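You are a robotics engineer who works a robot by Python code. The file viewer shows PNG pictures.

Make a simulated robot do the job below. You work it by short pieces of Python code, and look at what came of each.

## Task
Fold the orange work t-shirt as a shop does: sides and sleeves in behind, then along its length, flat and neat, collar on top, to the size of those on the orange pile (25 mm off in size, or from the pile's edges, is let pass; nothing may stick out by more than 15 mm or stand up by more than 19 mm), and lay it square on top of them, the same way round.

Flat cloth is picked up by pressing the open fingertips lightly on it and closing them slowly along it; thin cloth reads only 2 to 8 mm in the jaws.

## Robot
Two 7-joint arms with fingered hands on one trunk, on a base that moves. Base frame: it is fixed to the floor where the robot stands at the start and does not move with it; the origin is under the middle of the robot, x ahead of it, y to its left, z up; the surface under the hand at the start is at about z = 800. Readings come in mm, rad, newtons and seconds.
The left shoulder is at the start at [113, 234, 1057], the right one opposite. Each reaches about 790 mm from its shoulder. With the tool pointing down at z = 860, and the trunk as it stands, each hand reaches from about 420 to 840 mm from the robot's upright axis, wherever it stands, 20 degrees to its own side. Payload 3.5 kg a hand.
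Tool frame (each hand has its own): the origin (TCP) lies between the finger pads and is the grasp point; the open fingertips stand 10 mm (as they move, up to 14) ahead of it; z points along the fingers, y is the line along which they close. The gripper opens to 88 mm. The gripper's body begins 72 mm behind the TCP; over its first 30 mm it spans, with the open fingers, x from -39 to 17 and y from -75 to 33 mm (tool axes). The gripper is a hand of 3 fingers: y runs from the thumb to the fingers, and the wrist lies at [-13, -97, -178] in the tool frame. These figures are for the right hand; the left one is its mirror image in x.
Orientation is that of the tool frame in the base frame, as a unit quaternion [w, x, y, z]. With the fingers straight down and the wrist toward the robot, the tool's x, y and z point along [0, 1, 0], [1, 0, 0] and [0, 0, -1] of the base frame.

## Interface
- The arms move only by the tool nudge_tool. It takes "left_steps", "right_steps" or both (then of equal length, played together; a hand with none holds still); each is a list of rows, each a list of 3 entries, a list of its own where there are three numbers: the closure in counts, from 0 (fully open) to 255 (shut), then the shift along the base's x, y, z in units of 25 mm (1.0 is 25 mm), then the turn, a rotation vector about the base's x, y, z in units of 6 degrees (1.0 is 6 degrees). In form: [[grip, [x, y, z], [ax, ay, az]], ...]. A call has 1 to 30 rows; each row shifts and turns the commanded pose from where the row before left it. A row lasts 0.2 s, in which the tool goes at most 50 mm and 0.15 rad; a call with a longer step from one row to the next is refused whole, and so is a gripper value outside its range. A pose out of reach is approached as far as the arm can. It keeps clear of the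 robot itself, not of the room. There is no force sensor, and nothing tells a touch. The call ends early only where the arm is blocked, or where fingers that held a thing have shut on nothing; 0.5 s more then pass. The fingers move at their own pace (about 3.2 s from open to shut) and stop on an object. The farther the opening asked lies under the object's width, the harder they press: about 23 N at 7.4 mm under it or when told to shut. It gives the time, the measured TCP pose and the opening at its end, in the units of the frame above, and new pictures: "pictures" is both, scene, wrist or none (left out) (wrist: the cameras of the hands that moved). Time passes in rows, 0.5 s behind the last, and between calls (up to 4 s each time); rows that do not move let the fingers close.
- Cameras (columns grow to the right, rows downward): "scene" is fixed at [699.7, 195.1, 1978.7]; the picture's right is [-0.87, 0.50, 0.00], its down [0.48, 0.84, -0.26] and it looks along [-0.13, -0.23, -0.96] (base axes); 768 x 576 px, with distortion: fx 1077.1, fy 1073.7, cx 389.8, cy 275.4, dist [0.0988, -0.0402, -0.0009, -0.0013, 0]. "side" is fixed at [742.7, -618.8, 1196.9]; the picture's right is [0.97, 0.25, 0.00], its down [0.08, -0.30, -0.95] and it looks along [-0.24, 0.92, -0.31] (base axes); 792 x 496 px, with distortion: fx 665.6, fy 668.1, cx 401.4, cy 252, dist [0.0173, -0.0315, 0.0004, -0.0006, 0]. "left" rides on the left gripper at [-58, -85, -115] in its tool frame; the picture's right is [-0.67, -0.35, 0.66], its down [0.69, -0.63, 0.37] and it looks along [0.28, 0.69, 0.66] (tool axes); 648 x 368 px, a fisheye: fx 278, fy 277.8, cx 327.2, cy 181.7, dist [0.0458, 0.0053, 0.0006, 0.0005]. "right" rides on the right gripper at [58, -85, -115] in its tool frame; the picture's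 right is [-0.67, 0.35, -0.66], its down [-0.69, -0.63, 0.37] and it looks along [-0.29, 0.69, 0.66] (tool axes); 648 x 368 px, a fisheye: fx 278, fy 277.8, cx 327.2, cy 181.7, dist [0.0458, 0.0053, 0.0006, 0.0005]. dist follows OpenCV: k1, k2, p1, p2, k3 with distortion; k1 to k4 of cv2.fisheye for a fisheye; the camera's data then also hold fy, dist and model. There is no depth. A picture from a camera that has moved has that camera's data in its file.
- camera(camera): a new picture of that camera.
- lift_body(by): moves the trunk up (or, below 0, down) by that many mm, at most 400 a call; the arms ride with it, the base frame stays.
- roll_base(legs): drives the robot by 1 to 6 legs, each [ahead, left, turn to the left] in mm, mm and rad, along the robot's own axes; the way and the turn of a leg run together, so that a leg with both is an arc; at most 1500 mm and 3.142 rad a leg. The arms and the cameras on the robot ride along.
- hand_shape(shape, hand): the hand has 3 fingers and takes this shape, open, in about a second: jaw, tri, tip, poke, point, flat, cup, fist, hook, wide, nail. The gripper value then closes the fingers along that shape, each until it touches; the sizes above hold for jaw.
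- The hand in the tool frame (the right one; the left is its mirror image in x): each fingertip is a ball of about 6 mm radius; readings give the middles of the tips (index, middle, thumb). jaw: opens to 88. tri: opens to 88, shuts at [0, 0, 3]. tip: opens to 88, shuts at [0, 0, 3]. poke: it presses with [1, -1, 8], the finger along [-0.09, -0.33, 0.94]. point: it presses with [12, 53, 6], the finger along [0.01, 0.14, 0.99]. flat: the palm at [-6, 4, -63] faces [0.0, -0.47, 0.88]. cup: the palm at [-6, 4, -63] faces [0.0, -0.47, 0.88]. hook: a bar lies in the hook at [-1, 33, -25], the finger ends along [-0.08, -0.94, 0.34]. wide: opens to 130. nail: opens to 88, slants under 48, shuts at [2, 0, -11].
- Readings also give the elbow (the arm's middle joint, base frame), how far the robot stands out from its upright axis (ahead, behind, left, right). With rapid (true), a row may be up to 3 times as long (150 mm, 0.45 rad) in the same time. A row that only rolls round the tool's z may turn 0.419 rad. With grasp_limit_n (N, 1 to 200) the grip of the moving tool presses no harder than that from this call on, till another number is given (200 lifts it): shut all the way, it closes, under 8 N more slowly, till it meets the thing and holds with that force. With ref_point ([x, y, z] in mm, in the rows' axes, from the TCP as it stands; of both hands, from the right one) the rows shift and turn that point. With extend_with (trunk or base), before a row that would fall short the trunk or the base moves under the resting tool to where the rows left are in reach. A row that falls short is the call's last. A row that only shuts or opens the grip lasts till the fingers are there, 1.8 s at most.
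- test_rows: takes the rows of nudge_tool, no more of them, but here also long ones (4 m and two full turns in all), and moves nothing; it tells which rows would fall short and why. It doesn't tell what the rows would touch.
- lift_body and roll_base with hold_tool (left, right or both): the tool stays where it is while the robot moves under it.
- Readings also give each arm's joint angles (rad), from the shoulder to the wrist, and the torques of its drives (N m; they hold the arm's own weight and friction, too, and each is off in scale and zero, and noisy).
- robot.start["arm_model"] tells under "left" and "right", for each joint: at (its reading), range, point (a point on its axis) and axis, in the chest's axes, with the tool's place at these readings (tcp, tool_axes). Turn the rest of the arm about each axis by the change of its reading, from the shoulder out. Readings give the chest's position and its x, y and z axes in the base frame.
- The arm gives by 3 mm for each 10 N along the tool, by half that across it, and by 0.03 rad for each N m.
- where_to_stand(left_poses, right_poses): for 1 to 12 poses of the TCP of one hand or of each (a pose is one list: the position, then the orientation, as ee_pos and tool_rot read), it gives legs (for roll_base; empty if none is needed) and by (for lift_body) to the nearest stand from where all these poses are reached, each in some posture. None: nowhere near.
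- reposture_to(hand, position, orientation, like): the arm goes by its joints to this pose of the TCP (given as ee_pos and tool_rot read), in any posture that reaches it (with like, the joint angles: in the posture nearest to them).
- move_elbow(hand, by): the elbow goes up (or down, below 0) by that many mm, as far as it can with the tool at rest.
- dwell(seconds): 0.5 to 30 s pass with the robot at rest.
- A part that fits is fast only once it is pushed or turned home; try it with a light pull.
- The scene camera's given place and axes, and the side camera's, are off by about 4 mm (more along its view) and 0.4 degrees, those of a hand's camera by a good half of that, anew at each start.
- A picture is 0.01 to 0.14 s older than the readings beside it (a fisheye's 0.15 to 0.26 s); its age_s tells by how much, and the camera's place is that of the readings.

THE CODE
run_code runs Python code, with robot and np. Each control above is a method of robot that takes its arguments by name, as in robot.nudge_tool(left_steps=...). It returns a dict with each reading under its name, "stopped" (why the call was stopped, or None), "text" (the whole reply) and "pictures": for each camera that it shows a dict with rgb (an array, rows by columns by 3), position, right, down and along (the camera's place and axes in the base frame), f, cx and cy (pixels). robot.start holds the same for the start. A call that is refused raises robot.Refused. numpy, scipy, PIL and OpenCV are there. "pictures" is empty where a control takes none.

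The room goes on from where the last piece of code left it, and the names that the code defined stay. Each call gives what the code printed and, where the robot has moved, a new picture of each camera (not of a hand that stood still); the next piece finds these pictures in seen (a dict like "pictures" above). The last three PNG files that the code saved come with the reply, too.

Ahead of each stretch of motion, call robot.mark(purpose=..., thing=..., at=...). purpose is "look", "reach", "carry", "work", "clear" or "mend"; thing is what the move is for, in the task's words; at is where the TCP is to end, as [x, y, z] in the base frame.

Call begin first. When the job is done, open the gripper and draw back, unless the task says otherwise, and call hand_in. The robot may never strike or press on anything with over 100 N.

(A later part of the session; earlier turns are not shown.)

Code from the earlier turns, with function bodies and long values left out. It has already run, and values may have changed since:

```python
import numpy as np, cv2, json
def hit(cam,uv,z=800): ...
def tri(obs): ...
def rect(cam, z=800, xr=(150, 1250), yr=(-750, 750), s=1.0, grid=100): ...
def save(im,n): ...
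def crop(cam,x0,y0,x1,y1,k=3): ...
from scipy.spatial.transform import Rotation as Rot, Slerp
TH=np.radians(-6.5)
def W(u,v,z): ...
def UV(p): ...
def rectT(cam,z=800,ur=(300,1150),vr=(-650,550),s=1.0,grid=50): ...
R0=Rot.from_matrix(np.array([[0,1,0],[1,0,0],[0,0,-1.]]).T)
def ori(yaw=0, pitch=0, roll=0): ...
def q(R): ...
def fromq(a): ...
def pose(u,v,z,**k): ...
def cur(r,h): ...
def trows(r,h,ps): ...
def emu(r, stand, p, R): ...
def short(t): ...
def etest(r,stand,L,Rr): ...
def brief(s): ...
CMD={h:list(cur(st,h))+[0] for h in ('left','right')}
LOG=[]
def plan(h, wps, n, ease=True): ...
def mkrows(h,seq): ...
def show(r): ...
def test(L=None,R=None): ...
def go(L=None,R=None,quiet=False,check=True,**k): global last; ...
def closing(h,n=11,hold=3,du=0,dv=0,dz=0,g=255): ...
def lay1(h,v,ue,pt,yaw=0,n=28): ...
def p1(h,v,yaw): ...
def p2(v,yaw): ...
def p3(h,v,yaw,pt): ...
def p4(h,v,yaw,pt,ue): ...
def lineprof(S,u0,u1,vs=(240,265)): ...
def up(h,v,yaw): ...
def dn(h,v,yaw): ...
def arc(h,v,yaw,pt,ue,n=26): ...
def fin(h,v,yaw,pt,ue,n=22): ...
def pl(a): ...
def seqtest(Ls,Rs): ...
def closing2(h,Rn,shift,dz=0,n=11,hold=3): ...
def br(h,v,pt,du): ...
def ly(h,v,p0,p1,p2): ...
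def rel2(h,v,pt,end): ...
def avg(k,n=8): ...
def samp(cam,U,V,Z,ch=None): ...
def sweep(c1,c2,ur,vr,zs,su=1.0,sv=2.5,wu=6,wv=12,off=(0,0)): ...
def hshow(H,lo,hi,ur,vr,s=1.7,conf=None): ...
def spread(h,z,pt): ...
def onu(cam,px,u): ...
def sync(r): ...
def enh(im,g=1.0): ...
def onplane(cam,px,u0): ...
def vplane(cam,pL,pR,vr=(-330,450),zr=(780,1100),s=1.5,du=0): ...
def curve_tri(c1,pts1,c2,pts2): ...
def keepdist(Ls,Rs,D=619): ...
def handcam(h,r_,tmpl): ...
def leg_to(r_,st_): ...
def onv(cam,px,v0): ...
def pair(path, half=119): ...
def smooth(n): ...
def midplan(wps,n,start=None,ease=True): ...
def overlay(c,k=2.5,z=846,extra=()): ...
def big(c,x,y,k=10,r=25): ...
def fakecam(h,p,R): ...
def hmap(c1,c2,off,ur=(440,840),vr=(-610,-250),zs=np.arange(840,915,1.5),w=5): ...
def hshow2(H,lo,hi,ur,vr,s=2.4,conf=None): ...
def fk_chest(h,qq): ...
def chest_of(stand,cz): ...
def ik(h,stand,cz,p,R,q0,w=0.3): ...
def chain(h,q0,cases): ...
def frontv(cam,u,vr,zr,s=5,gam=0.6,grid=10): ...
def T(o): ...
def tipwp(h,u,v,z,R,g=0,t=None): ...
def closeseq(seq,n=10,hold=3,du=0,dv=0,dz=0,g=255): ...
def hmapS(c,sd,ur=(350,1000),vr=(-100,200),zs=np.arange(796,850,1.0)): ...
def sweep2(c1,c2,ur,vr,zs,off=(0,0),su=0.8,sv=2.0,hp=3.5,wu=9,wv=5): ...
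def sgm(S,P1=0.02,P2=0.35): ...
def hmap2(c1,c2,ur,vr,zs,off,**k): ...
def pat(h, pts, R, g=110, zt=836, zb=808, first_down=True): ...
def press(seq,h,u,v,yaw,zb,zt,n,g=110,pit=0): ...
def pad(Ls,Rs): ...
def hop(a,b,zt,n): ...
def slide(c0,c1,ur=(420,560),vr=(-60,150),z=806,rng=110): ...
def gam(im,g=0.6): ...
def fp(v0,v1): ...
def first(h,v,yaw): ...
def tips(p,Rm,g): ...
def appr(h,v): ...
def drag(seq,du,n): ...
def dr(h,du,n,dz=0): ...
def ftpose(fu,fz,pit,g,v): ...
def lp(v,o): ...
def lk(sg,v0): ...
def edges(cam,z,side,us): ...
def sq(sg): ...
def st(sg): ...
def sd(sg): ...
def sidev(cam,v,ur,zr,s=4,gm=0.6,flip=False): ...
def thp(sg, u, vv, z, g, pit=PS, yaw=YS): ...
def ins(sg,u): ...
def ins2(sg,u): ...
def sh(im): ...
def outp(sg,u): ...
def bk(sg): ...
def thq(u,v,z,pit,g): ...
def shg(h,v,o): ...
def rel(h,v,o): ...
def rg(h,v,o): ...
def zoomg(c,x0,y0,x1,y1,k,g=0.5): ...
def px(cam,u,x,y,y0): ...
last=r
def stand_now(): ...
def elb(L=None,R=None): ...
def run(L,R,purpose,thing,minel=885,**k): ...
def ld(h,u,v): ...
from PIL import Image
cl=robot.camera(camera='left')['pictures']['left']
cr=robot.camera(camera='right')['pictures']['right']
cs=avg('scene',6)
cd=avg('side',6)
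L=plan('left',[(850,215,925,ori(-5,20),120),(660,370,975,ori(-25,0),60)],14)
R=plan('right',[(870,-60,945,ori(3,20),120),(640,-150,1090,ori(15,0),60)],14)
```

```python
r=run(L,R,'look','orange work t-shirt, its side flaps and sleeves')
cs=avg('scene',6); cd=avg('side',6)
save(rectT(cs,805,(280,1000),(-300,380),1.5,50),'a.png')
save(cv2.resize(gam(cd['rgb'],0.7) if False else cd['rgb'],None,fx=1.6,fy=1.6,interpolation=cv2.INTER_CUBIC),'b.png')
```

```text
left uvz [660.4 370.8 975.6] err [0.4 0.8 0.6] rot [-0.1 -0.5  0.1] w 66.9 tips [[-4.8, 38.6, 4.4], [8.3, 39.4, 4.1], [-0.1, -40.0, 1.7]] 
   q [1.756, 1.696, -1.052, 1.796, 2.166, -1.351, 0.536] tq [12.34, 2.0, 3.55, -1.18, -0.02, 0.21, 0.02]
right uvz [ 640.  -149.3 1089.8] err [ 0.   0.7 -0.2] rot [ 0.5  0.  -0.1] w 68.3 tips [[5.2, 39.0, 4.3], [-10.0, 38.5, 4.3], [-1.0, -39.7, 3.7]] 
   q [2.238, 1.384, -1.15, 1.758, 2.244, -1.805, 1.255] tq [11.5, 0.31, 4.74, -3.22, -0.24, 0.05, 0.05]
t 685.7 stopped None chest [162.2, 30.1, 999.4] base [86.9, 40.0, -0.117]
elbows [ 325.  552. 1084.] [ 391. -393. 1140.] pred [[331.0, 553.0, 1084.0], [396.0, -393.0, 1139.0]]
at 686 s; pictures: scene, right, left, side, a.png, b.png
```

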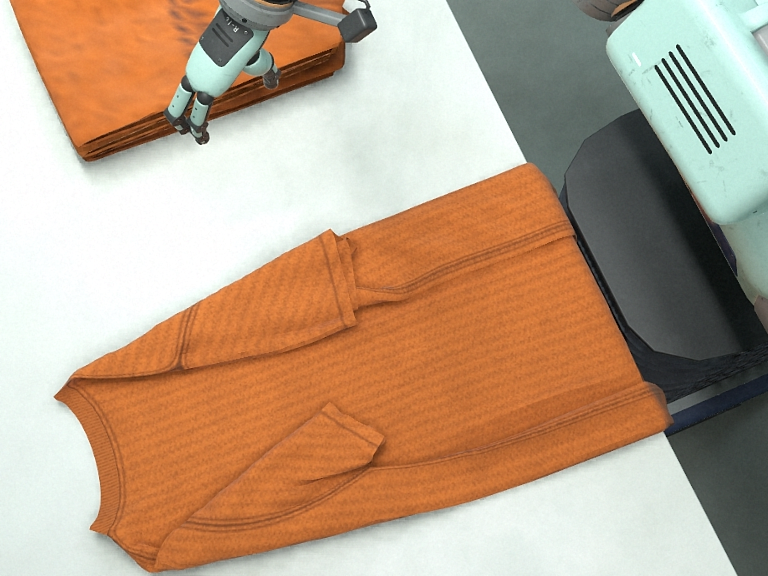

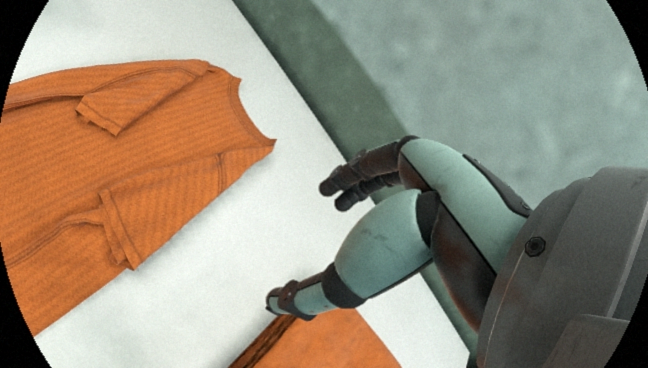

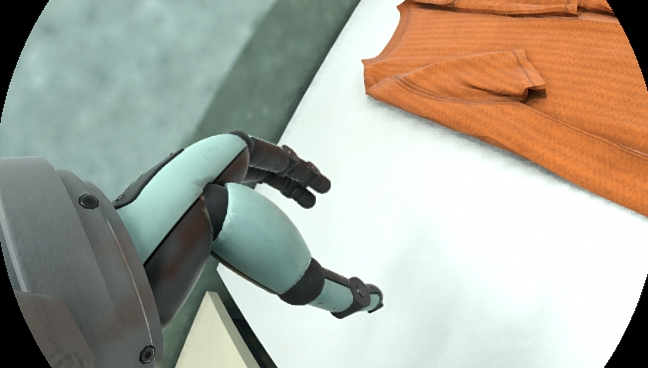

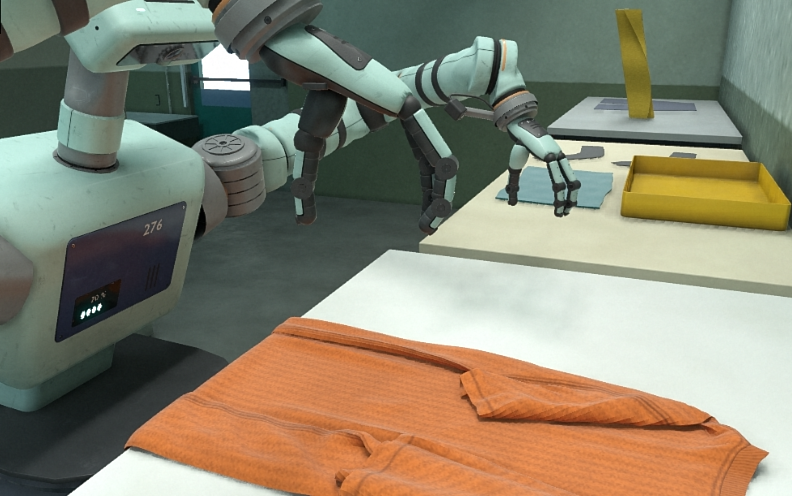

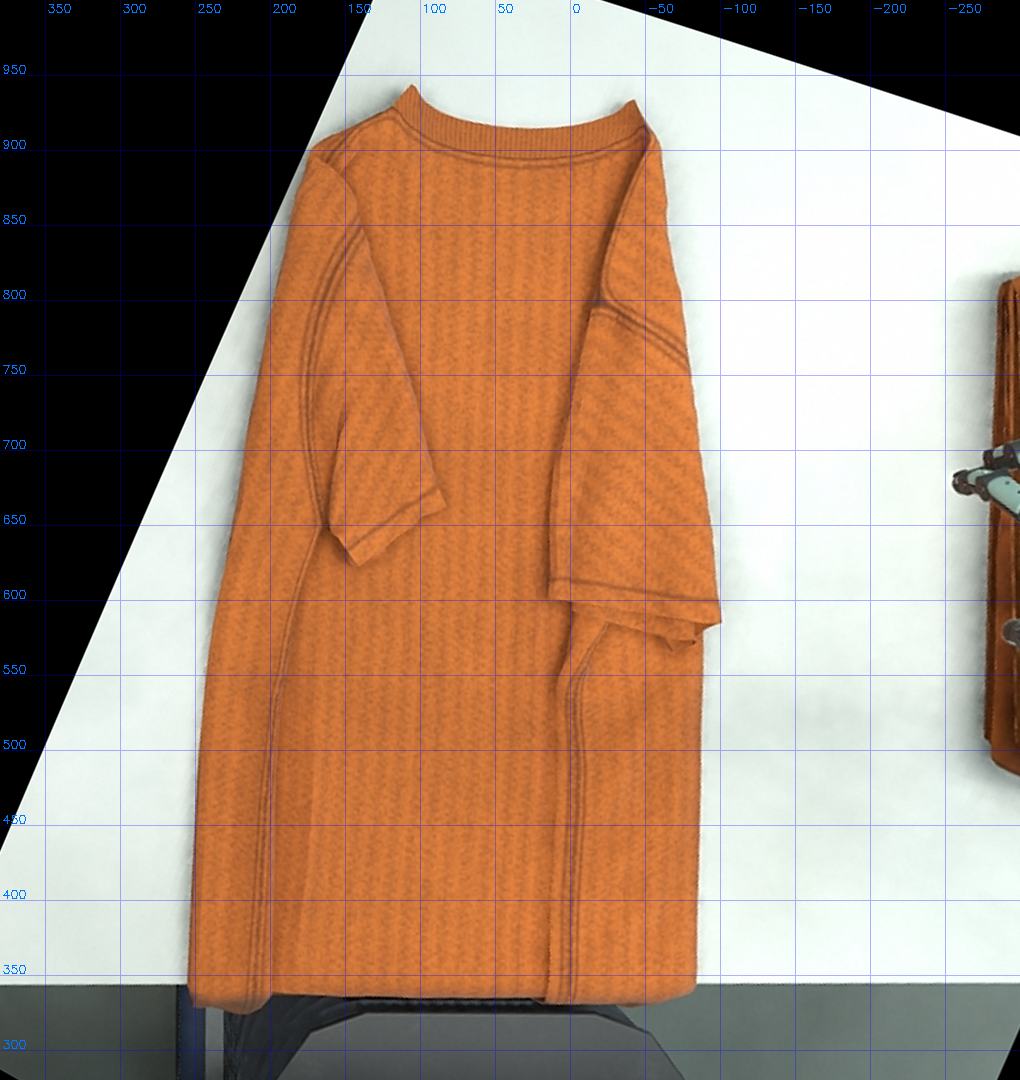

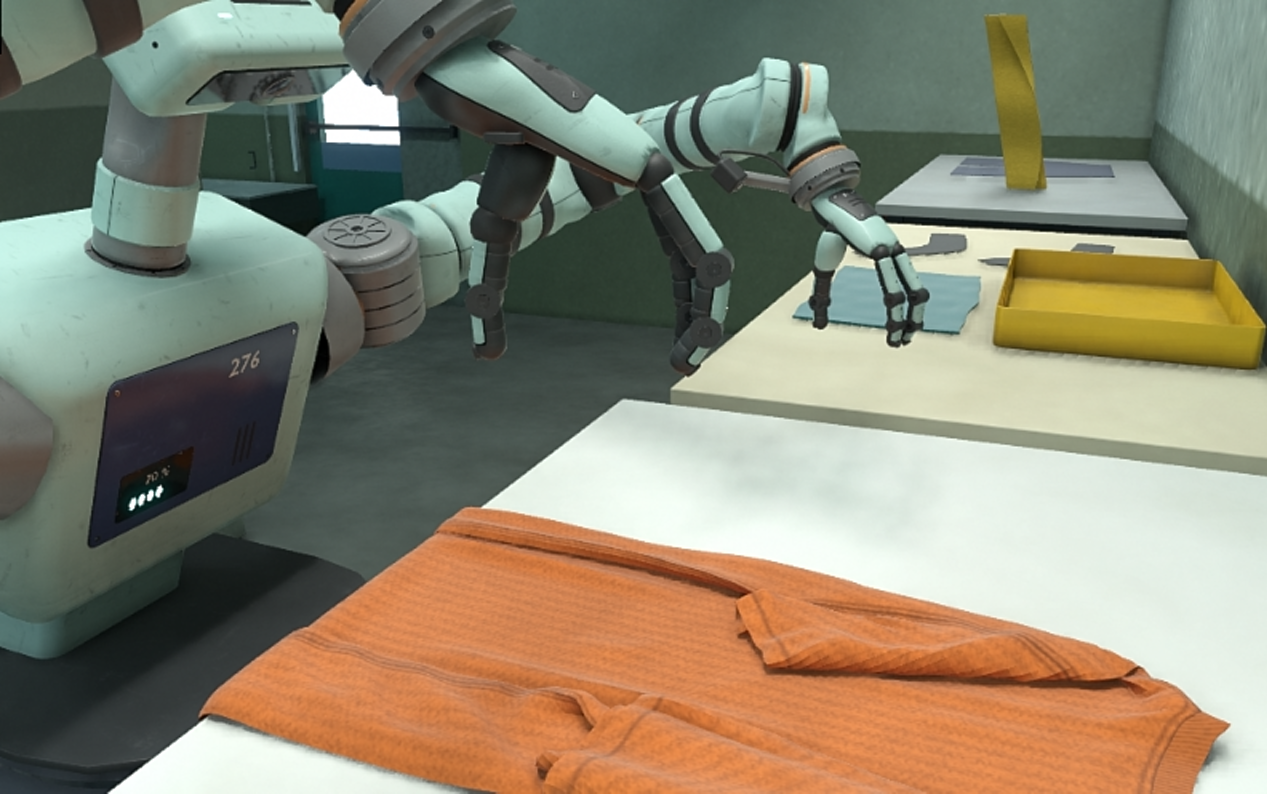

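```python
def ypr(R):
    e=(Rot.from_euler('z',-TH)*R*R0.inv()).as_euler('ZYX',degrees=True); return e[0],-e[1],e[2]
for i,r_ in enumerate(LOG):
    s=f"{i} t{r_['clock']:.0f} "
    for h in ('left','right'):
        p,R_=cur(r_,h); a=UV(p); y=ypr(R_)
        s+=f"{h[0]}({a[0]:.0f},{a[1]:.0f},{a[2]:.0f}|{y[0]:.0f},{y[1]:.0f},{y[2]:.0f}|{r_[h+'_width']:.0f}) "
    b=r_['robot x, y, heading']; p=UV(np.array([b[0],b[1],0])); s+=f"B({p[0]:.0f},{p[1]:.0f},{np.degrees(b[2]-TH):.0f})"
    print(s)
zs=np.arange(796,856)
H,Cf=hmap2(cs,cd,(330,960),(-120,280),zs,(-5.5,0))
save(hshow2(H,800,845,(330,960),(-120,280),1.8),'a.png')
```

```text
29,1000|-90,-0,-0|7) B(55,253,-30)
74 t280 l(713,124,1109|-90,-0,0|5) r(476,129,1109|-90,-0,-0|7) B(55,253,-30)
75 t283 l(714,124,1223|-90,-0,0|5) r(477,129,1224|-90,-0,-0|7) B(55,253,-30)
76 t289 l(467,147,1225|-30,-10,0|5) r(347,-57,1225|-30,-10,0|7) B(55,253,-30)
77 t294 l(395,-324,1226|-1,-10,-0|5) r(391,-561,1225|-1,-10,0|5) B(-13,-430,-1)
78 t296 l(393,-322,1171|-0,-10,0|5) r(389,-559,1170|-1,-10,0|5) B(-13,-430,-1)
79 t299 l(426,-312,1137|-0,-10,-0|5) r(426,-550,1138|0,-10,-0|5) B(-13,-430,-1)
80 t300 l(426,-312,1118|-0,-10,-0|5) r(426,-550,1118|0,-10,-0|5) B(-13,-430,-1)
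81 t302 l(527,-306,1116|1,-10,-0|5) r(530,-544,1116|1,-10,-0|5) B(83,-432,-0)
82 t307 l(681,-312,951|-0,-5,-0|5) r(683,-550,951|0,-5,-0|5) B(82,-432,-0)
83 t311 l(681,-312,952|-0,-5,-0|5) r(682,-550,952|0,-5,0|5) B(82,-432,-0)
84 t314 l(793,-313,874|0,0,0|5) r(793,-549,877|-0,-0,-0|4) B(82,-432,-0)
85 t331 l(540,-273,1034|-14,-10,0|35) r(539,-583,1034|14,-10,-0|37) B(82,-432,-0)
86 t334 l(541,-274,1228|-14,-10,-0|35) r(540,-583,1227|14,-10,-0|37) B(82,-432,-0)
87 t338 l(540,-274,1229|-14,-10,0|35) r(504,-582,1060|5,15,-0|37) B(82,-432,-0)
88 t342 l(458,-297,903|-0,25,0|40) r(474,-577,902|5,25,-0|40) B(82,-432,-0)
89 t345 l(516,-298,890|-0,35,0|40) r(538,-573,895|5,35,-0|41) B(82,-432,-0)
90 t349 l(515,-290,926|-0,35,0|2) r(538,-575,930|5,35,-0|0) B(82,-432,-0)
91 t354 l(625,-254,1150|0,35,0|1) r(631,-582,1158|0,35,0|0) B(82,-432,-0)
92 t360 l(560,-242,1496|0,40,-0|1) r(560,-591,1503|-0,40,0|0) B(82,-432,-0)
93 t363 l(297,235,1495|0,39,0|1) r(298,-114,1502|0,40,0|0) B(-182,43,0)
94 t367 l(292,237,1248|1,39,-0|1) r(294,-111,1255|0,40,0|0) B(-182,43,0)
95 t372 l(547,235,882|-0,33,0|1) r(576,-113,885|0,33,-0|0) B(-182,43,0)
96 t376 l(826,238,885|-0,34,0|1) r(857,-111,888|0,33,-0|0) B(106,50,0)
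97 t380 l(938,236,821|0,28,-0|1) r(969,-111,822|-0,30,0|0) B(106,50,0)
98 t385 l(642,344,1008|-30,-0,0|43) r(642,-245,1007|30,-0,0|43) B(106,50,0)
99 t386 l(641,345,1009|-30,-0,0|43) r(641,-245,1008|30,-0,0|80) B(106,50,0)
100 t392 l(641,345,1009|-30,-0,-0|43) r(937,-48,807|8,19,-0|80) B(106,50,0)
101 t394 l(767,354,944|-62,15,0|50) r(747,-263,943|62,15,0|80) B(106,50,0)
102 t395 l(767,354,944|-62,15,0|50) r(747,-262,943|62,15,0|82) B(106,50,0)
103 t398 l(805,290,835|-88,10,22|45) r(790,-190,834|88,10,-12|44) B(106,50,0)
104 t404 l(804,268,844|-88,10,22|5) r(788,-168,843|88,10,-12|4) B(106,50,0)
105 t407 l(804,184,905|-88,-0,22|2) r(788,-85,904|88,0,-16|4) B(106,50,0)
106 t410 l(804,184,905|-88,-0,22|2) r(788,31,818|88,-20,-16|4) B(106,50,0)
107 t416 l(805,61,819|-88,-20,18|2) r(682,-190,962|68,8,-4|44) B(106,50,0)
108 t422 l(682,290,964|-68,8,4|44) r(683,-190,962|68,8,-4|44) B(106,50,0)
109 t424 l(466,290,964|-68,8,4|44) r(466,-190,962|68,8,-4|44) B(-117,45,0)
110 t428 l(448,237,828|-100,-1,-0|37) r(435,-153,829|104,-1,-0|38) B(-117,45,0)
111 t433 l(448,237,812|-100,-1,0|6) r(437,-155,812|104,-1,-0|0) B(-117,45,0)
112 t444 l(447,237,811|-100,-1,-0|6) r(435,-151,810|104,0,-0|8) B(-117,45,0)
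113 t446 l(409,185,871|-93,-4,0|6) r(402,-79,881|94,-4,0|7) B(-117,45,0)
114 t449 l(410,185,871|-93,-4,0|6) r(393,5,818|90,-16,0|7) B(-117,45,0)
115 t456 l(396,109,817|-90,-16,0|6) r(470,-169,949|70,5,0|36) B(-117,45,0)
116 t461 l(470,275,948|-70,5,-0|36) r(470,-169,949|70,5,0|36) B(-117,45,0)
117 t465 l(409,172,812|0,0,-0|49) r(409,-53,812|0,0,0|49) B(-117,45,0)
118 t467 l(545,178,848|-0,0,-0|50) r(545,-65,849|0,-0,0|49) B(-117,45,0)
119 t472 l(545,178,812|-0,0,-0|49) r(545,-71,812|0,0,0|48) B(-117,45,0)
120 t476 l(560,184,878|0,0,-0|50) r(559,-77,878|0,-0,0|51) B(-117,45,0)
121 t478 l(765,183,877|-0,0,-0|50) r(763,-77,877|-0,-0,0|51) B(86,48,-0)
122 t484 l(699,72,814|22,0,0|50) r(789,-160,871|-0,-0,0|51) B(86,48,-0)
123 t491 l(829,236,891|0,-0,0|50) r(715,16,814|-22,0,-0|50) B(86,48,-0)
124 t494 l(829,235,891|0,-0,0|50) r(839,-110,891|-0,-0,-0|43) B(86,48,-0)
125 t495 l(827,235,856|0,0,-0|50) r(838,-110,856|0,0,-0|43) B(86,48,-0)
126 t497 l(890,164,828|1,-4,0|40) r(887,-76,828|-5,-5,0|30) B(86,48,-0)
127 t498 l(886,164,811|1,-4,0|40) r(883,-76,812|-5,-5,1|28) B(86,48,-0)
128 t501 l(870,164,810|0,-4,-0|10) r(871,-77,810|-5,-5,0|8) B(86,48,-0)
129 t504 l(854,167,987|-0,15,0|5) r(854,-74,988|0,15,0|5) B(86,48,-0)
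130 t506 l(852,168,1033|-0,22,0|4) r(852,-73,1033|0,22,-0|5) B(86,48,-0)
131 t511 l(553,178,1032|-0,22,0|4) r(553,-63,1032|0,22,0|5) B(-214,63,-0)
132 t516 l(351,180,850|-0,48,-0|4) r(351,-64,851|0,48,-0|4) B(-214,63,-0)
133 t518 l(331,182,830|0,56,-1|4) r(328,-65,829|0,56,-0|4) B(-214,63,-0)
134 t521 l(295,186,835|0,52,-0|34) r(293,-69,835|-0,52,0|36) B(-214,63,-0)
135 t527 l(544,184,816|-5,0,0|66) r(544,-71,817|4,0,0|65) B(-214,63,-0)
136 t533 l(579,90,815|-10,-0,-0|78) r(578,-73,816|5,0,0|79) B(-214,63,-0)
137 t539 l(344,176,869|-0,40,-0|60) r(345,-58,868|-0,40,-0|63) B(-214,63,-0)
138 t542 l(341,173,784|-0,58,1|62) r(341,-56,784|-0,58,0|62) B(-214,63,-0)
139 t544 l(321,172,784|0,58,-0|60) r(322,-56,784|-0,58,0|61) B(-214,63,-0)
140 t549 l(329,173,808|-0,62,0|8) r(329,-56,809|-0,63,0|0) B(-214,63,-0)
141 t553 l(351,172,880|-0,54,0|0) r(351,-56,880|0,54,0|0) B(-214,63,-0)
142 t558 l(484,173,1100|-0,22,0|0) r(485,-56,1099|0,22,-0|0) B(-214,63,-0)
143 t560 l(486,173,1198|-0,22,0|0) r(487,-56,1198|0,22,0|0) B(-214,63,-0)
144 t565 l(751,-301,1200|0,22,0|0) r(753,-530,1200|0,22,0|0) B(53,-414,-1)
145 t570 l(712,-306,1102|-0,27,0|0) r(711,-534,1102|-0,27,-0|0) B(52,-413,-1)
146 t575 l(539,-306,905|-0,56,0|0) r(538,-535,906|0,56,-0|0) B(52,-413,-1)
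147 t577 l(523,-305,868|-1,58,0|0) r(522,-534,871|0,59,-0|0) B(52,-413,-1)
148 t580 l(470,-302,892|0,55,0|46) r(470,-536,893|0,55,-0|45) B(52,-413,-1)
149 t584 l(556,-270,1035|-14,-12,-0|65) r(556,-570,1036|14,-12,0|65) B(52,-413,-1)
150 t588 l(668,-278,877|3,-0,-0|78) r(668,-561,878|-3,0,0|78) B(52,-413,-1)
151 t592 l(640,-231,940|-3,-5,-0|78) r(639,-608,941|3,-5,0|79) B(52,-413,-1)
152 t596 l(672,-253,883|-76,60,0|38) r(672,-586,884|76,60,-0|38) B(52,-413,-1)
153 t599 l(675,-306,900|-76,60,0|38) r(674,-532,900|76,60,-0|38) B(52,-413,-1)
154 t601 l(674,-315,909|-76,60,0|37) r(674,-523,909|76,60,-0|38) B(52,-413,-1)
155 t604 l(674,-248,890|-76,60,0|38) r(675,-591,891|76,60,-0|38) B(52,-413,-1)
156 t609 l(512,-301,922|-0,35,0|44) r(512,-537,922|0,35,-0|44) B(52,-413,-1)
157 t614 l(511,-304,891|-0,28,-0|7) r(508,-537,891|-0,28,-0|10) B(52,-413,-1)
158 t616 l(547,-304,960|-0,26,-0|5) r(545,-538,960|-0,26,-0|8) B(52,-413,-1)
159 t620 l(511,-304,920|-0,58,0|19) r(508,-538,920|-0,58,-0|22) B(52,-413,-1)
160 t624 l(547,-304,963|-0,48,0|2) r(543,-537,963|0,48,-0|0) B(52,-413,-1)
161 t628 l(547,-304,962|-0,48,0|2) r(475,-531,907|0,54,-0|38) B(52,-413,-1)
162 t629 l(547,-304,962|-0,48,0|2) r(462,-496,888|-0,56,-0|38) B(52,-413,-1)
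163 t634 l(547,-304,962|-0,48,0|2) r(488,-479,901|1,35,-0|5) B(52,-413,-1)
164 t639 l(700,-304,1140|-0,18,0|2) r(696,-495,1170|-0,18,-0|3) B(52,-413,-1)
165 t642 l(679,-304,1264|-0,14,0|2) r(680,-495,1296|0,14,-0|3) B(52,-413,-1)
166 t646 l(680,-304,1508|-0,14,-0|2) r(681,-495,1539|0,14,-0|3) B(52,-413,-1)
167 t647 l(670,-304,1530|0,14,-0|2) r(671,-495,1560|0,14,0|3) B(52,-413,-1)
168 t651 l(301,172,1530|1,14,-0|2) r(303,-19,1560|1,14,0|3) B(-312,49,1)
169 t655 l(246,171,1400|0,12,-0|2) r(246,-20,1429|-0,12,0|3) B(-312,49,1)
170 t658 l(245,171,1215|-0,12,0|2) r(244,-20,1244|-0,12,0|3) B(-312,49,1)
171 t662 l(441,172,1113|0,16,-0|2) r(457,-19,1138|-0,18,-0|3) B(-312,49,1)
172 t665 l(439,172,956|-0,16,0|2) r(453,-19,982|0,18,-0|3) B(-312,49,1)
173 t668 l(652,174,954|-0,16,-0|2) r(665,-18,978|-0,18,-0|3) B(-101,54,1)
174 t670 l(836,159,954|-1,16,0|2) r(848,-33,978|-1,18,-0|3) B(82,49,-0)
175 t674 l(862,157,877|0,19,-0|2) r(886,-34,868|0,18,-0|3) B(82,50,-0)
176 t676 l(863,158,877|0,19,-0|2) r(886,-33,867|0,18,-0|3) B(82,50,-0)
177 t677 l(862,157,877|-0,18,-0|2) r(887,-34,866|0,18,-0|3) B(82,50,-0)
178 t682 l(917,158,850|-0,32,0|35) r(943,-32,850|0,32,0|34) B(82,50,-0)
179 t686 l(660,371,976|-25,0,0|67) r(640,-149,1090|15,0,0|68) B(82,50,-0)
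at 686 s; pictures: a.png
```

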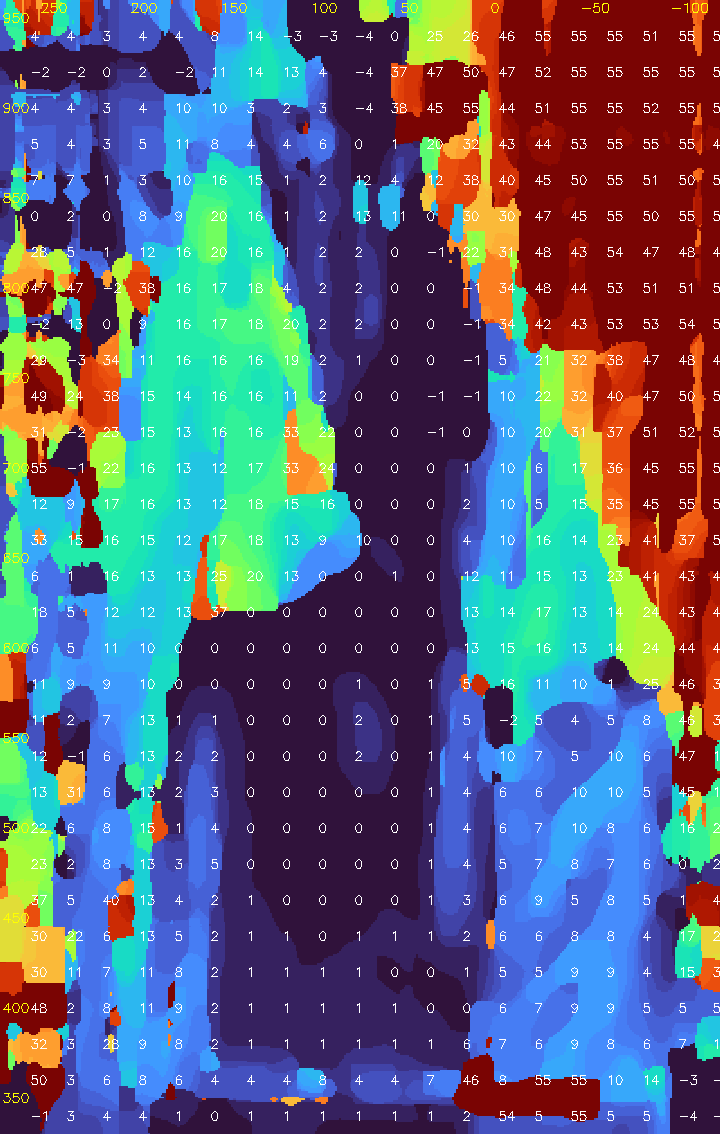

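```python
for i,r_ in enumerate(LOG[:75]):
    s=f"{i} t{r_['clock']:.0f} "
    for h in ('left','right'):
        p,R_=cur(r_,h); a=UV(p); y=ypr(R_)
        s+=f"{h[0]}({a[0]:.0f},{a[1]:.0f},{a[2]:.0f}|{y[0]:.0f},{y[1]:.0f},{y[2]:.0f}|{r_[h+'_width']:.0f}) "
    b=r_['robot x, y, heading']; p=UV(np.array([b[0],b[1],0])); s+=f"B({p[0]:.0f},{p[1]:.0f},{np.degrees(b[2]-TH):.0f})"
    print(s)
cl=avg('left',6); cr=avg('right',6)
def g8(im,g=0.8): return (255*(im/255.)**g).astype(np.uint8)
save(np.hstack([rectT(cs,812,(520,960),(40,270),2.4,50),rectT(cs,812,(520,960),(-130,60),2.4,50)]),'a.png')
save(np.vstack([zoomg(cd,260,340,792,496,2.4,0.8),cv2.resize(zoomg(cr,0,40,300,290,4,0.8),(1277,1064))]),'b.png')
save(zoomg(cl,340,0,648,200,4,0.8),'c.png')
```

```text
0 t4 l(569,392,832|-0,-0,0|43) r(569,-224,832|0,-0,-0|44) B(-3,-2,7)
1 t5 l(570,392,811|-0,-1,0|44) r(570,-224,812|-0,-1,-0|44) B(-3,-2,7)
2 t9 l(570,392,810|-0,-1,0|8) r(571,-224,811|-0,-1,-0|6) B(-3,-2,7)
3 t11 l(599,393,912|0,0,0|6) r(599,-226,911|-0,-0,-0|5) B(-3,-2,7)
4 t16 l(684,395,1067|0,0,0|6) r(684,-227,1066|-0,0,-0|5) B(-3,-2,7)
5 t20 l(579,394,890|0,30,-0|6) r(579,-227,890|20,30,0|5) B(-3,-2,7)
6 t24 l(514,394,849|0,42,-0|6) r(514,-227,849|26,48,0|5) B(-3,-2,7)
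7 t26 l(459,394,822|-0,36,0|5) r(459,-227,822|26,38,0|5) B(-3,-2,7)
8 t32 l(717,394,1082|0,26,-0|4) r(717,-227,1082|17,25,0|5) B(-3,-2,7)
9 t36 l(634,395,1002|-0,30,0|4) r(634,-227,1002|22,30,0|5) B(-3,-2,7)
10 t42 l(532,394,1000|-0,30,-0|4) r(531,-227,999|30,30,0|5) B(-3,-2,7)
11 t48 l(374,395,823|0,32,0|4) r(374,-227,823|30,32,0|5) B(-3,-2,7)
12 t52 l(449,395,897|0,12,-0|43) r(448,-227,897|27,12,-0|43) B(-3,-2,7)
13 t55 l(636,394,811|0,-0,0|44) r(630,-221,812|0,-2,-0|43) B(-3,-2,7)
14 t59 l(615,394,810|0,1,0|4) r(609,-220,811|0,1,-0|5) B(-3,-2,7)
15 t60 l(611,394,836|0,1,0|2) r(605,-221,836|0,1,-0|2) B(-3,-2,7)
16 t62 l(599,394,862|0,1,0|2) r(593,-221,861|0,1,-0|2) B(-3,-2,7)
17 t65 l(499,395,966|0,-8,-0|2) r(493,-222,966|-0,-14,-0|1) B(-3,-2,7)
18 t70 l(384,395,1066|-0,-15,-0|2) r(382,-223,1065|-0,-25,-0|1) B(-3,-2,7)
19 t74 l(461,396,1029|-0,-20,0|2) r(460,-223,1029|-0,-28,0|1) B(-3,-2,7)
20 t78 l(612,396,843|-0,-19,0|2) r(610,-224,842|-0,-30,-0|1) B(-3,-2,7)
21 t81 l(636,396,820|-0,-13,0|2) r(632,-223,820|-0,-24,0|1) B(-3,-2,7)
22 t85 l(588,383,926|-10,0,0|43) r(517,-216,925|-0,-0,0|42) B(-3,-2,7)
23 t88 l(561,209,813|-0,-1,-0|71) r(559,-50,813|-0,3,-0|71) B(-3,-2,7)
24 t96 l(570,210,810|-0,1,0|81) r(568,-50,811|0,2,-0|75) B(-3,-2,7)
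25 t99 l(589,329,936|-0,0,-0|43) r(498,-170,936|0,0,-0|42) B(-3,-2,7)
26 t103 l(636,390,813|-0,0,0|24) r(641,-210,813|-0,0,0|24) B(-3,-2,7)
27 t106 l(637,389,810|-0,0,0|2) r(643,-210,811|0,0,-0|3) B(-3,-2,7)
28 t109 l(625,393,881|-0,0,0|1) r(632,-212,881|0,0,-0|2) B(-3,-2,7)
29 t111 l(595,397,941|0,-7,0|1) r(604,-217,940|0,-9,-0|2) B(-3,-2,7)
30 t114 l(494,397,1015|0,-16,-0|1) r(503,-217,1014|0,-20,0|2) B(-3,-2,7)
31 t127 l(602,394,929|-0,0,-0|0) r(612,-214,932|0,-5,-0|2) B(-3,-2,7)
32 t137 l(534,391,896|-0,0,-0|43) r(543,-211,898|0,-5,-0|42) B(-3,-2,7)
33 t139 l(601,382,811|-0,0,-0|26) r(626,-188,811|0,-0,0|25) B(-3,-2,7)
34 t143 l(602,381,810|-0,0,-0|0) r(627,-188,811|0,-0,0|3) B(-3,-2,7)
35 t147 l(624,380,881|-0,0,-0|36) r(756,-198,823|-0,11,-0|2) B(-3,-2,7)
36 t150 l(624,380,880|-0,0,-0|36) r(666,-200,999|0,0,0|2) B(-3,-2,7)
37 t156 l(505,-211,845|-50,-0,-0|37) r(692,-199,968|0,0,0|2) B(-3,-2,7)
38 t158 l(505,-212,813|-50,-0,-0|37) r(691,-198,969|0,0,0|2) B(-3,-2,7)
39 t162 l(433,-194,812|-55,-0,-0|32) r(753,-213,850|0,10,-0|2) B(-3,-2,7)
40 t164 l(433,-194,813|-55,-0,-0|31) r(788,-218,821|-0,12,0|2) B(-3,-2,7)
41 t166 l(445,-204,812|-53,-0,0|30) r(788,-218,823|-0,12,-0|24) B(-3,-2,7)
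42 t172 l(545,340,916|-0,0,-0|36) r(681,-232,878|0,-1,-0|43) B(-3,-2,7)
43 t176 l(550,331,828|-0,35,0|40) r(681,-235,812|0,-0,-0|44) B(-3,-2,7)
44 t181 l(557,330,822|-0,35,0|5) r(681,-234,810|0,-1,-0|9) B(-3,-2,7)
45 t185 l(531,366,936|-0,15,-0|4) r(623,-235,934|-0,-8,0|4) B(-3,-2,7)
46 t189 l(412,386,1051|-0,-5,0|3) r(441,-228,1059|-0,-16,-0|4) B(-3,-2,7)
47 t192 l(401,389,1021|-0,-10,-0|2) r(441,-230,1031|-0,-18,0|4) B(-3,-2,7)
48 t196 l(500,391,993|-0,-14,-0|2) r(527,-230,996|-0,-20,-0|4) B(-3,-2,7)
49 t199 l(561,392,987|-0,-16,-0|2) r(590,-229,989|-0,-22,0|4) B(-3,-2,7)
50 t202 l(557,392,913|-0,-17,0|2) r(579,-230,911|-0,-26,-0|4) B(-3,-2,7)
51 t206 l(388,389,1061|0,-8,-0|2) r(376,-229,1090|-0,-16,-0|4) B(-3,-2,7)
52 t210 l(384,389,1044|0,-8,-0|2) r(334,-228,1058|0,-24,0|4) B(-3,-2,7)
53 t214 l(522,391,991|-0,-15,-0|2) r(501,-229,989|0,-22,-0|4) B(-3,-2,7)
54 t217 l(567,392,909|-0,-17,0|2) r(542,-229,905|0,-27,0|4) B(-3,-2,7)
55 t220 l(601,392,887|-0,-19,-0|2) r(596,-230,883|0,-30,0|4) B(-3,-2,7)
56 t222 l(648,392,886|0,-19,-0|2) r(642,-230,882|-0,-30,0|3) B(48,5,6)
57 t224 l(599,392,887|0,-19,-0|2) r(593,-229,883|-0,-30,0|3) B(-4,-2,7)
58 t228 l(393,383,1058|-0,-8,0|2) r(379,-223,1094|-0,-18,0|3) B(-3,-2,7)
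59 t232 l(386,378,1042|-0,-8,0|2) r(336,-217,1058|-0,-25,-0|3) B(-3,-2,7)
60 t234 l(385,390,1061|-0,-8,0|2) r(335,-228,1066|-0,-25,0|3) B(-3,-2,7)
61 t238 l(538,390,989|-0,-15,0|2) r(416,-216,998|-0,-24,-0|3) B(-3,-2,7)
62 t242 l(601,390,894|-0,-18,0|2) r(513,-223,912|0,-30,0|3) B(-3,-2,7)
63 t244 l(656,388,829|-0,-10,-0|2) r(508,-207,922|-0,-32,-0|3) B(-3,-2,7)
64 t247 l(660,388,826|-0,-9,-0|2) r(567,-221,885|-0,-34,0|3) B(-3,-2,7)
65 t250 l(675,388,822|-0,-5,-0|2) r(636,-230,826|-0,-26,0|3) B(-3,-2,7)
66 t251 l(719,386,822|-0,-5,-0|2) r(678,-232,825|-0,-26,0|3) B(41,-1,7)
67 t255 l(734,385,822|0,8,-0|34) r(695,-230,821|0,-0,0|35) B(40,-1,7)
68 t261 l(666,254,951|-53,0,-0|50) r(483,116,951|-53,-0,0|49) B(40,-1,7)
69 t263 l(710,83,951|-90,0,-0|50) r(481,82,951|-90,-0,0|49) B(55,253,-30)
70 t266 l(707,77,811|-90,-1,0|50) r(480,81,814|-90,-1,0|50) B(55,253,-30)
71 t272 l(707,76,811|-90,-1,0|7) r(480,81,813|-90,-1,0|10) B(55,253,-30)
72 t275 l(713,77,920|-90,-0,-0|5) r(475,81,921|-90,-0,-0|7) B(55,253,-30)
73 t278 l(713,124,1000|-90,-0,-0|5) r(476,129,1000|-90,-0,-0|7) B(55,253,-30)
74 t280 l(713,124,1109|-90,-0,0|5) r(476,129,1109|-90,-0,-0|7) B(55,253,-30)
at 686 s; pictures: a.png, b.png, c.png
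```

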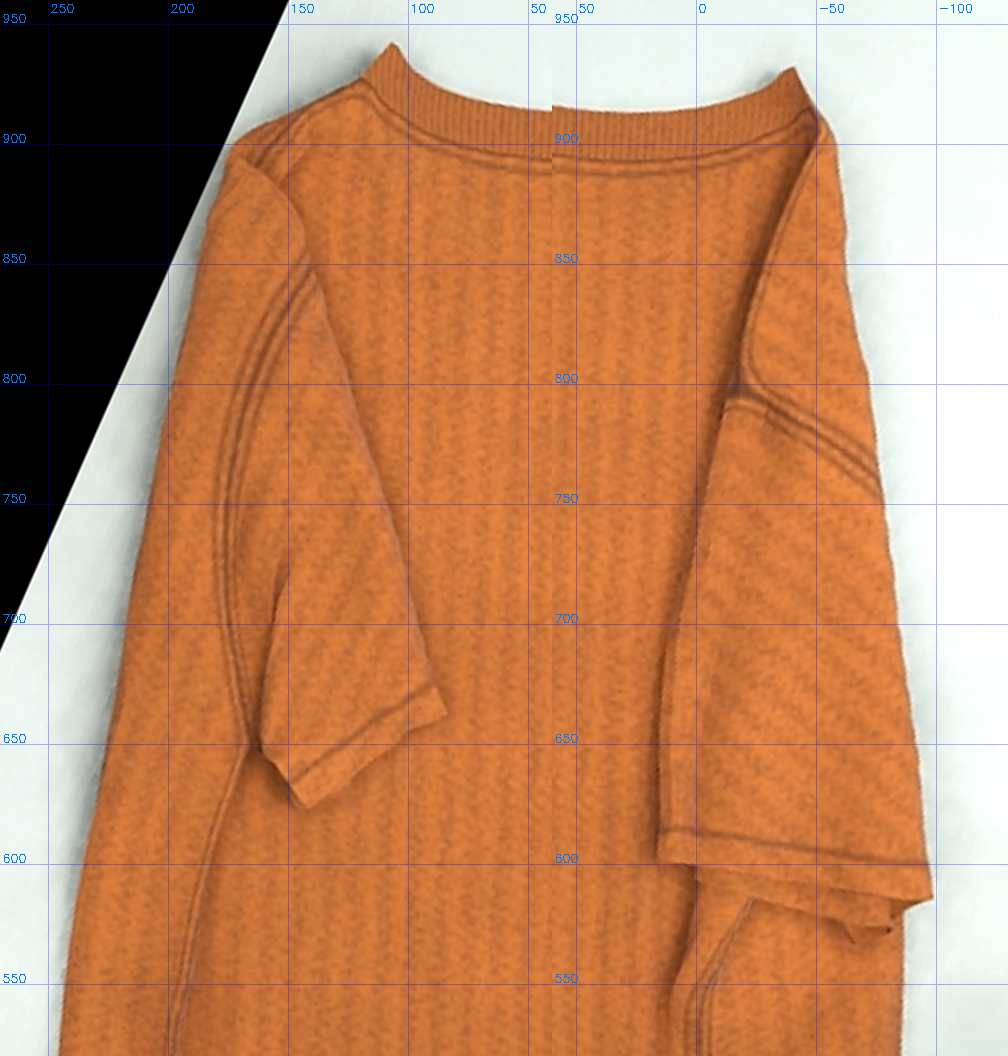

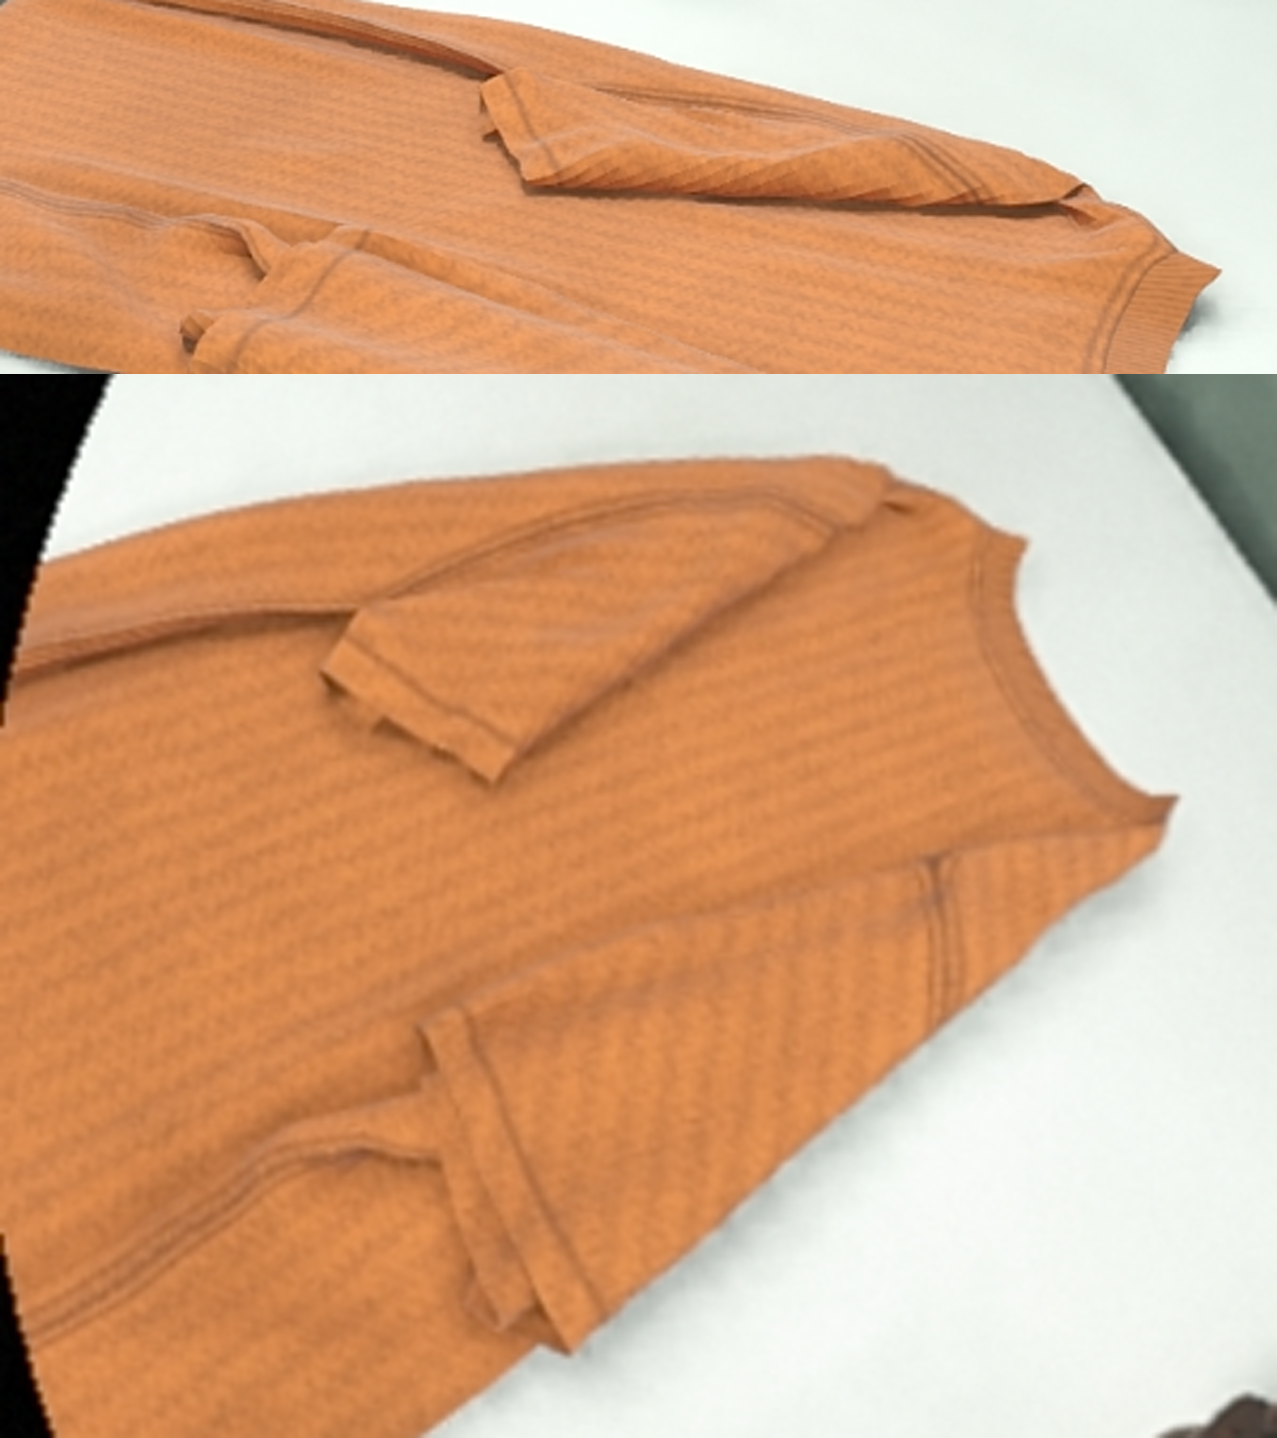

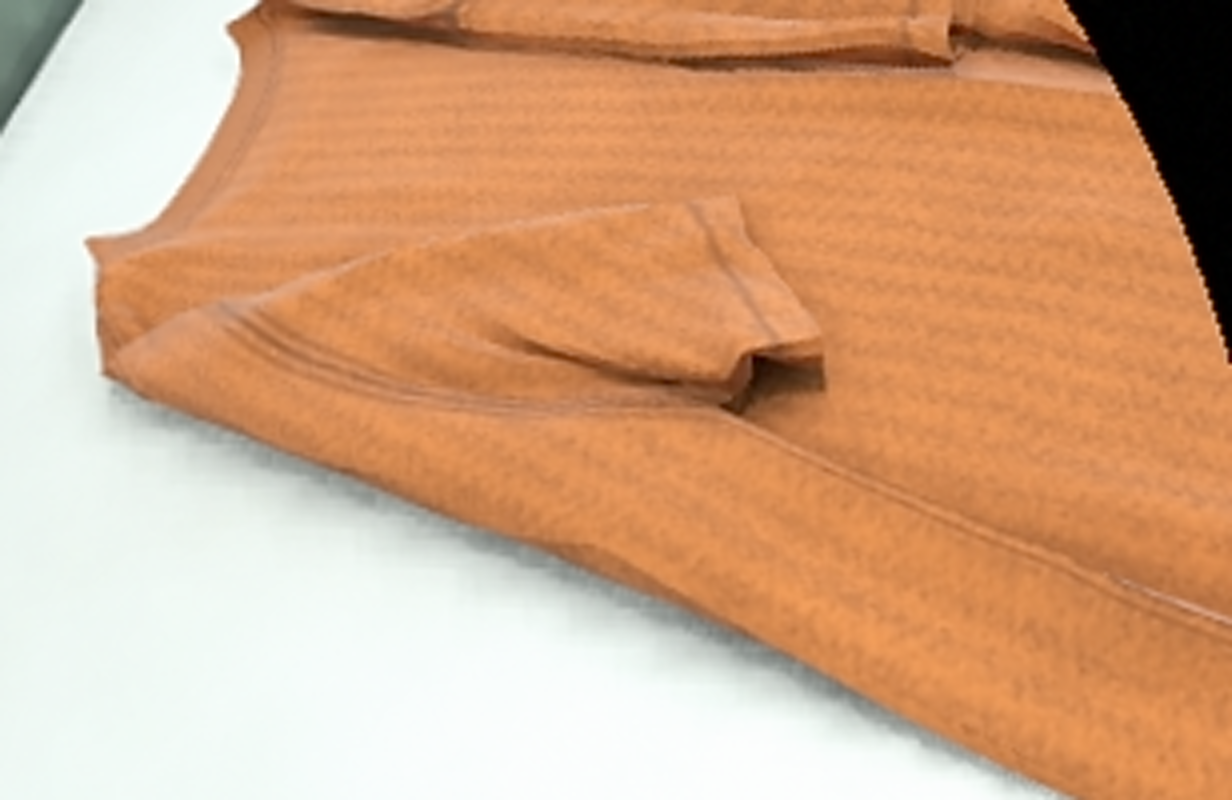

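```python
save(np.hstack([rectT(c_,812,(560,960),(-130,60),2.2,50) for c_ in (cs,cr,cl)]),'a.png')
save(sidev(cl,-20,(560,960),(780,860),3,0.8),'b.png')
```

```text
at 686 s; pictures: a.png, b.png
```

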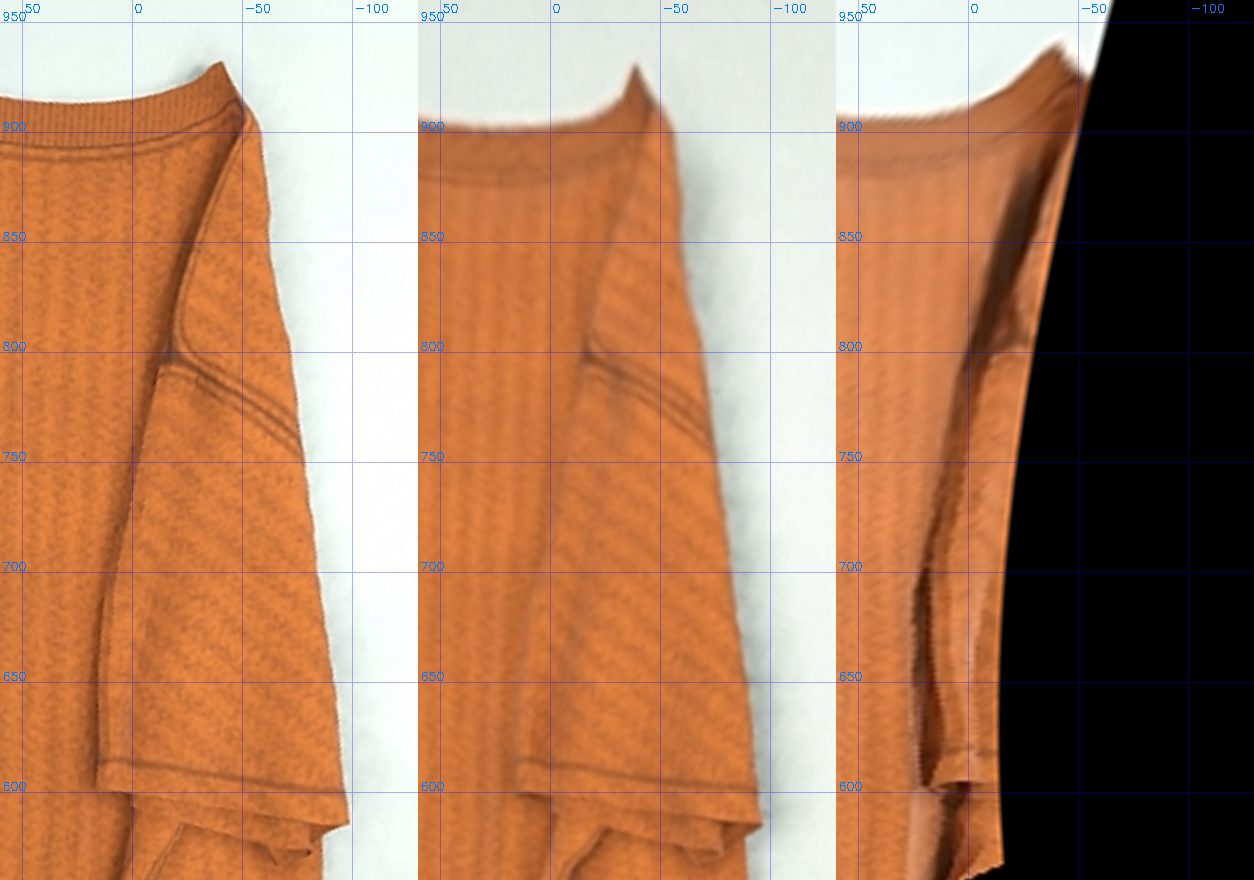

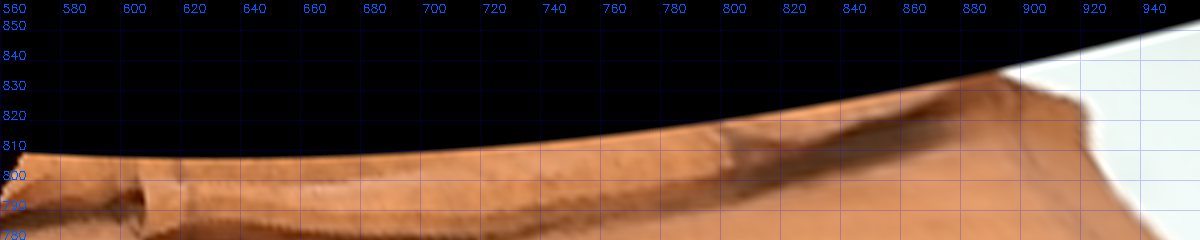

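```python
for yw,rl in ((88,-12),(80,-15),(70,-10),(88,-20)):
    Rg=ori(yw,0,rl)
    R=plan('right',[(760,-55,905,ori(yw-12,0,rl),128),(791,-28,836,Rg,128)],14)
    R2=R+[(W(791,-28,820),Rg,128),(W(805,-40,860),Rg,128),(W(835,-70,875),Rg,128),(W(860,-110,880),ori(yw,0,rl-6),128),(W(862,-70,880),ori(yw,0,rl-6),128),(W(862,-40,850),ori(yw,-6,rl-8),128),(W(862,-20,826),ori(yw,-12,rl-8),128)]
    print(yw,rl,brief(test(None,R2)),elb(None,R2))
```

```text
88 -12 R rows 17, 18, 19, 21 [row 17: the arm is stretched] 3.0 {'right': ([512.0, -260.0, 961.0], [520.0, -130.0, 1009.0], [1.96, 0.32, -1.58, 0.2, 2.61, -1.33, -1.12])}
80 -15 every row is in reach |  {'right': ([506.0, -280.0, 961.0], [524.0, -165.0, 996.0], [1.84, 0.41, -1.01, 0.49, 1.88, -1.32, -0.8])}
70 -10 R rows 21 [row 21: the arm is stretched] 17.0 {'right': ([508.0, -279.0, 967.0], [519.0, -121.0, 1011.0], [1.95, 0.29, -1.3, 0.2, 2.16, -1.3, -0.73])}
88 -20 every row is in reach |  {'right': ([504.0, -285.0, 954.0], [524.0, -192.0, 985.0], [1.78, 0.48, -0.98, 0.65, 1.86, -1.28, -0.93])}
at 686 s; pictures: scene, side
```

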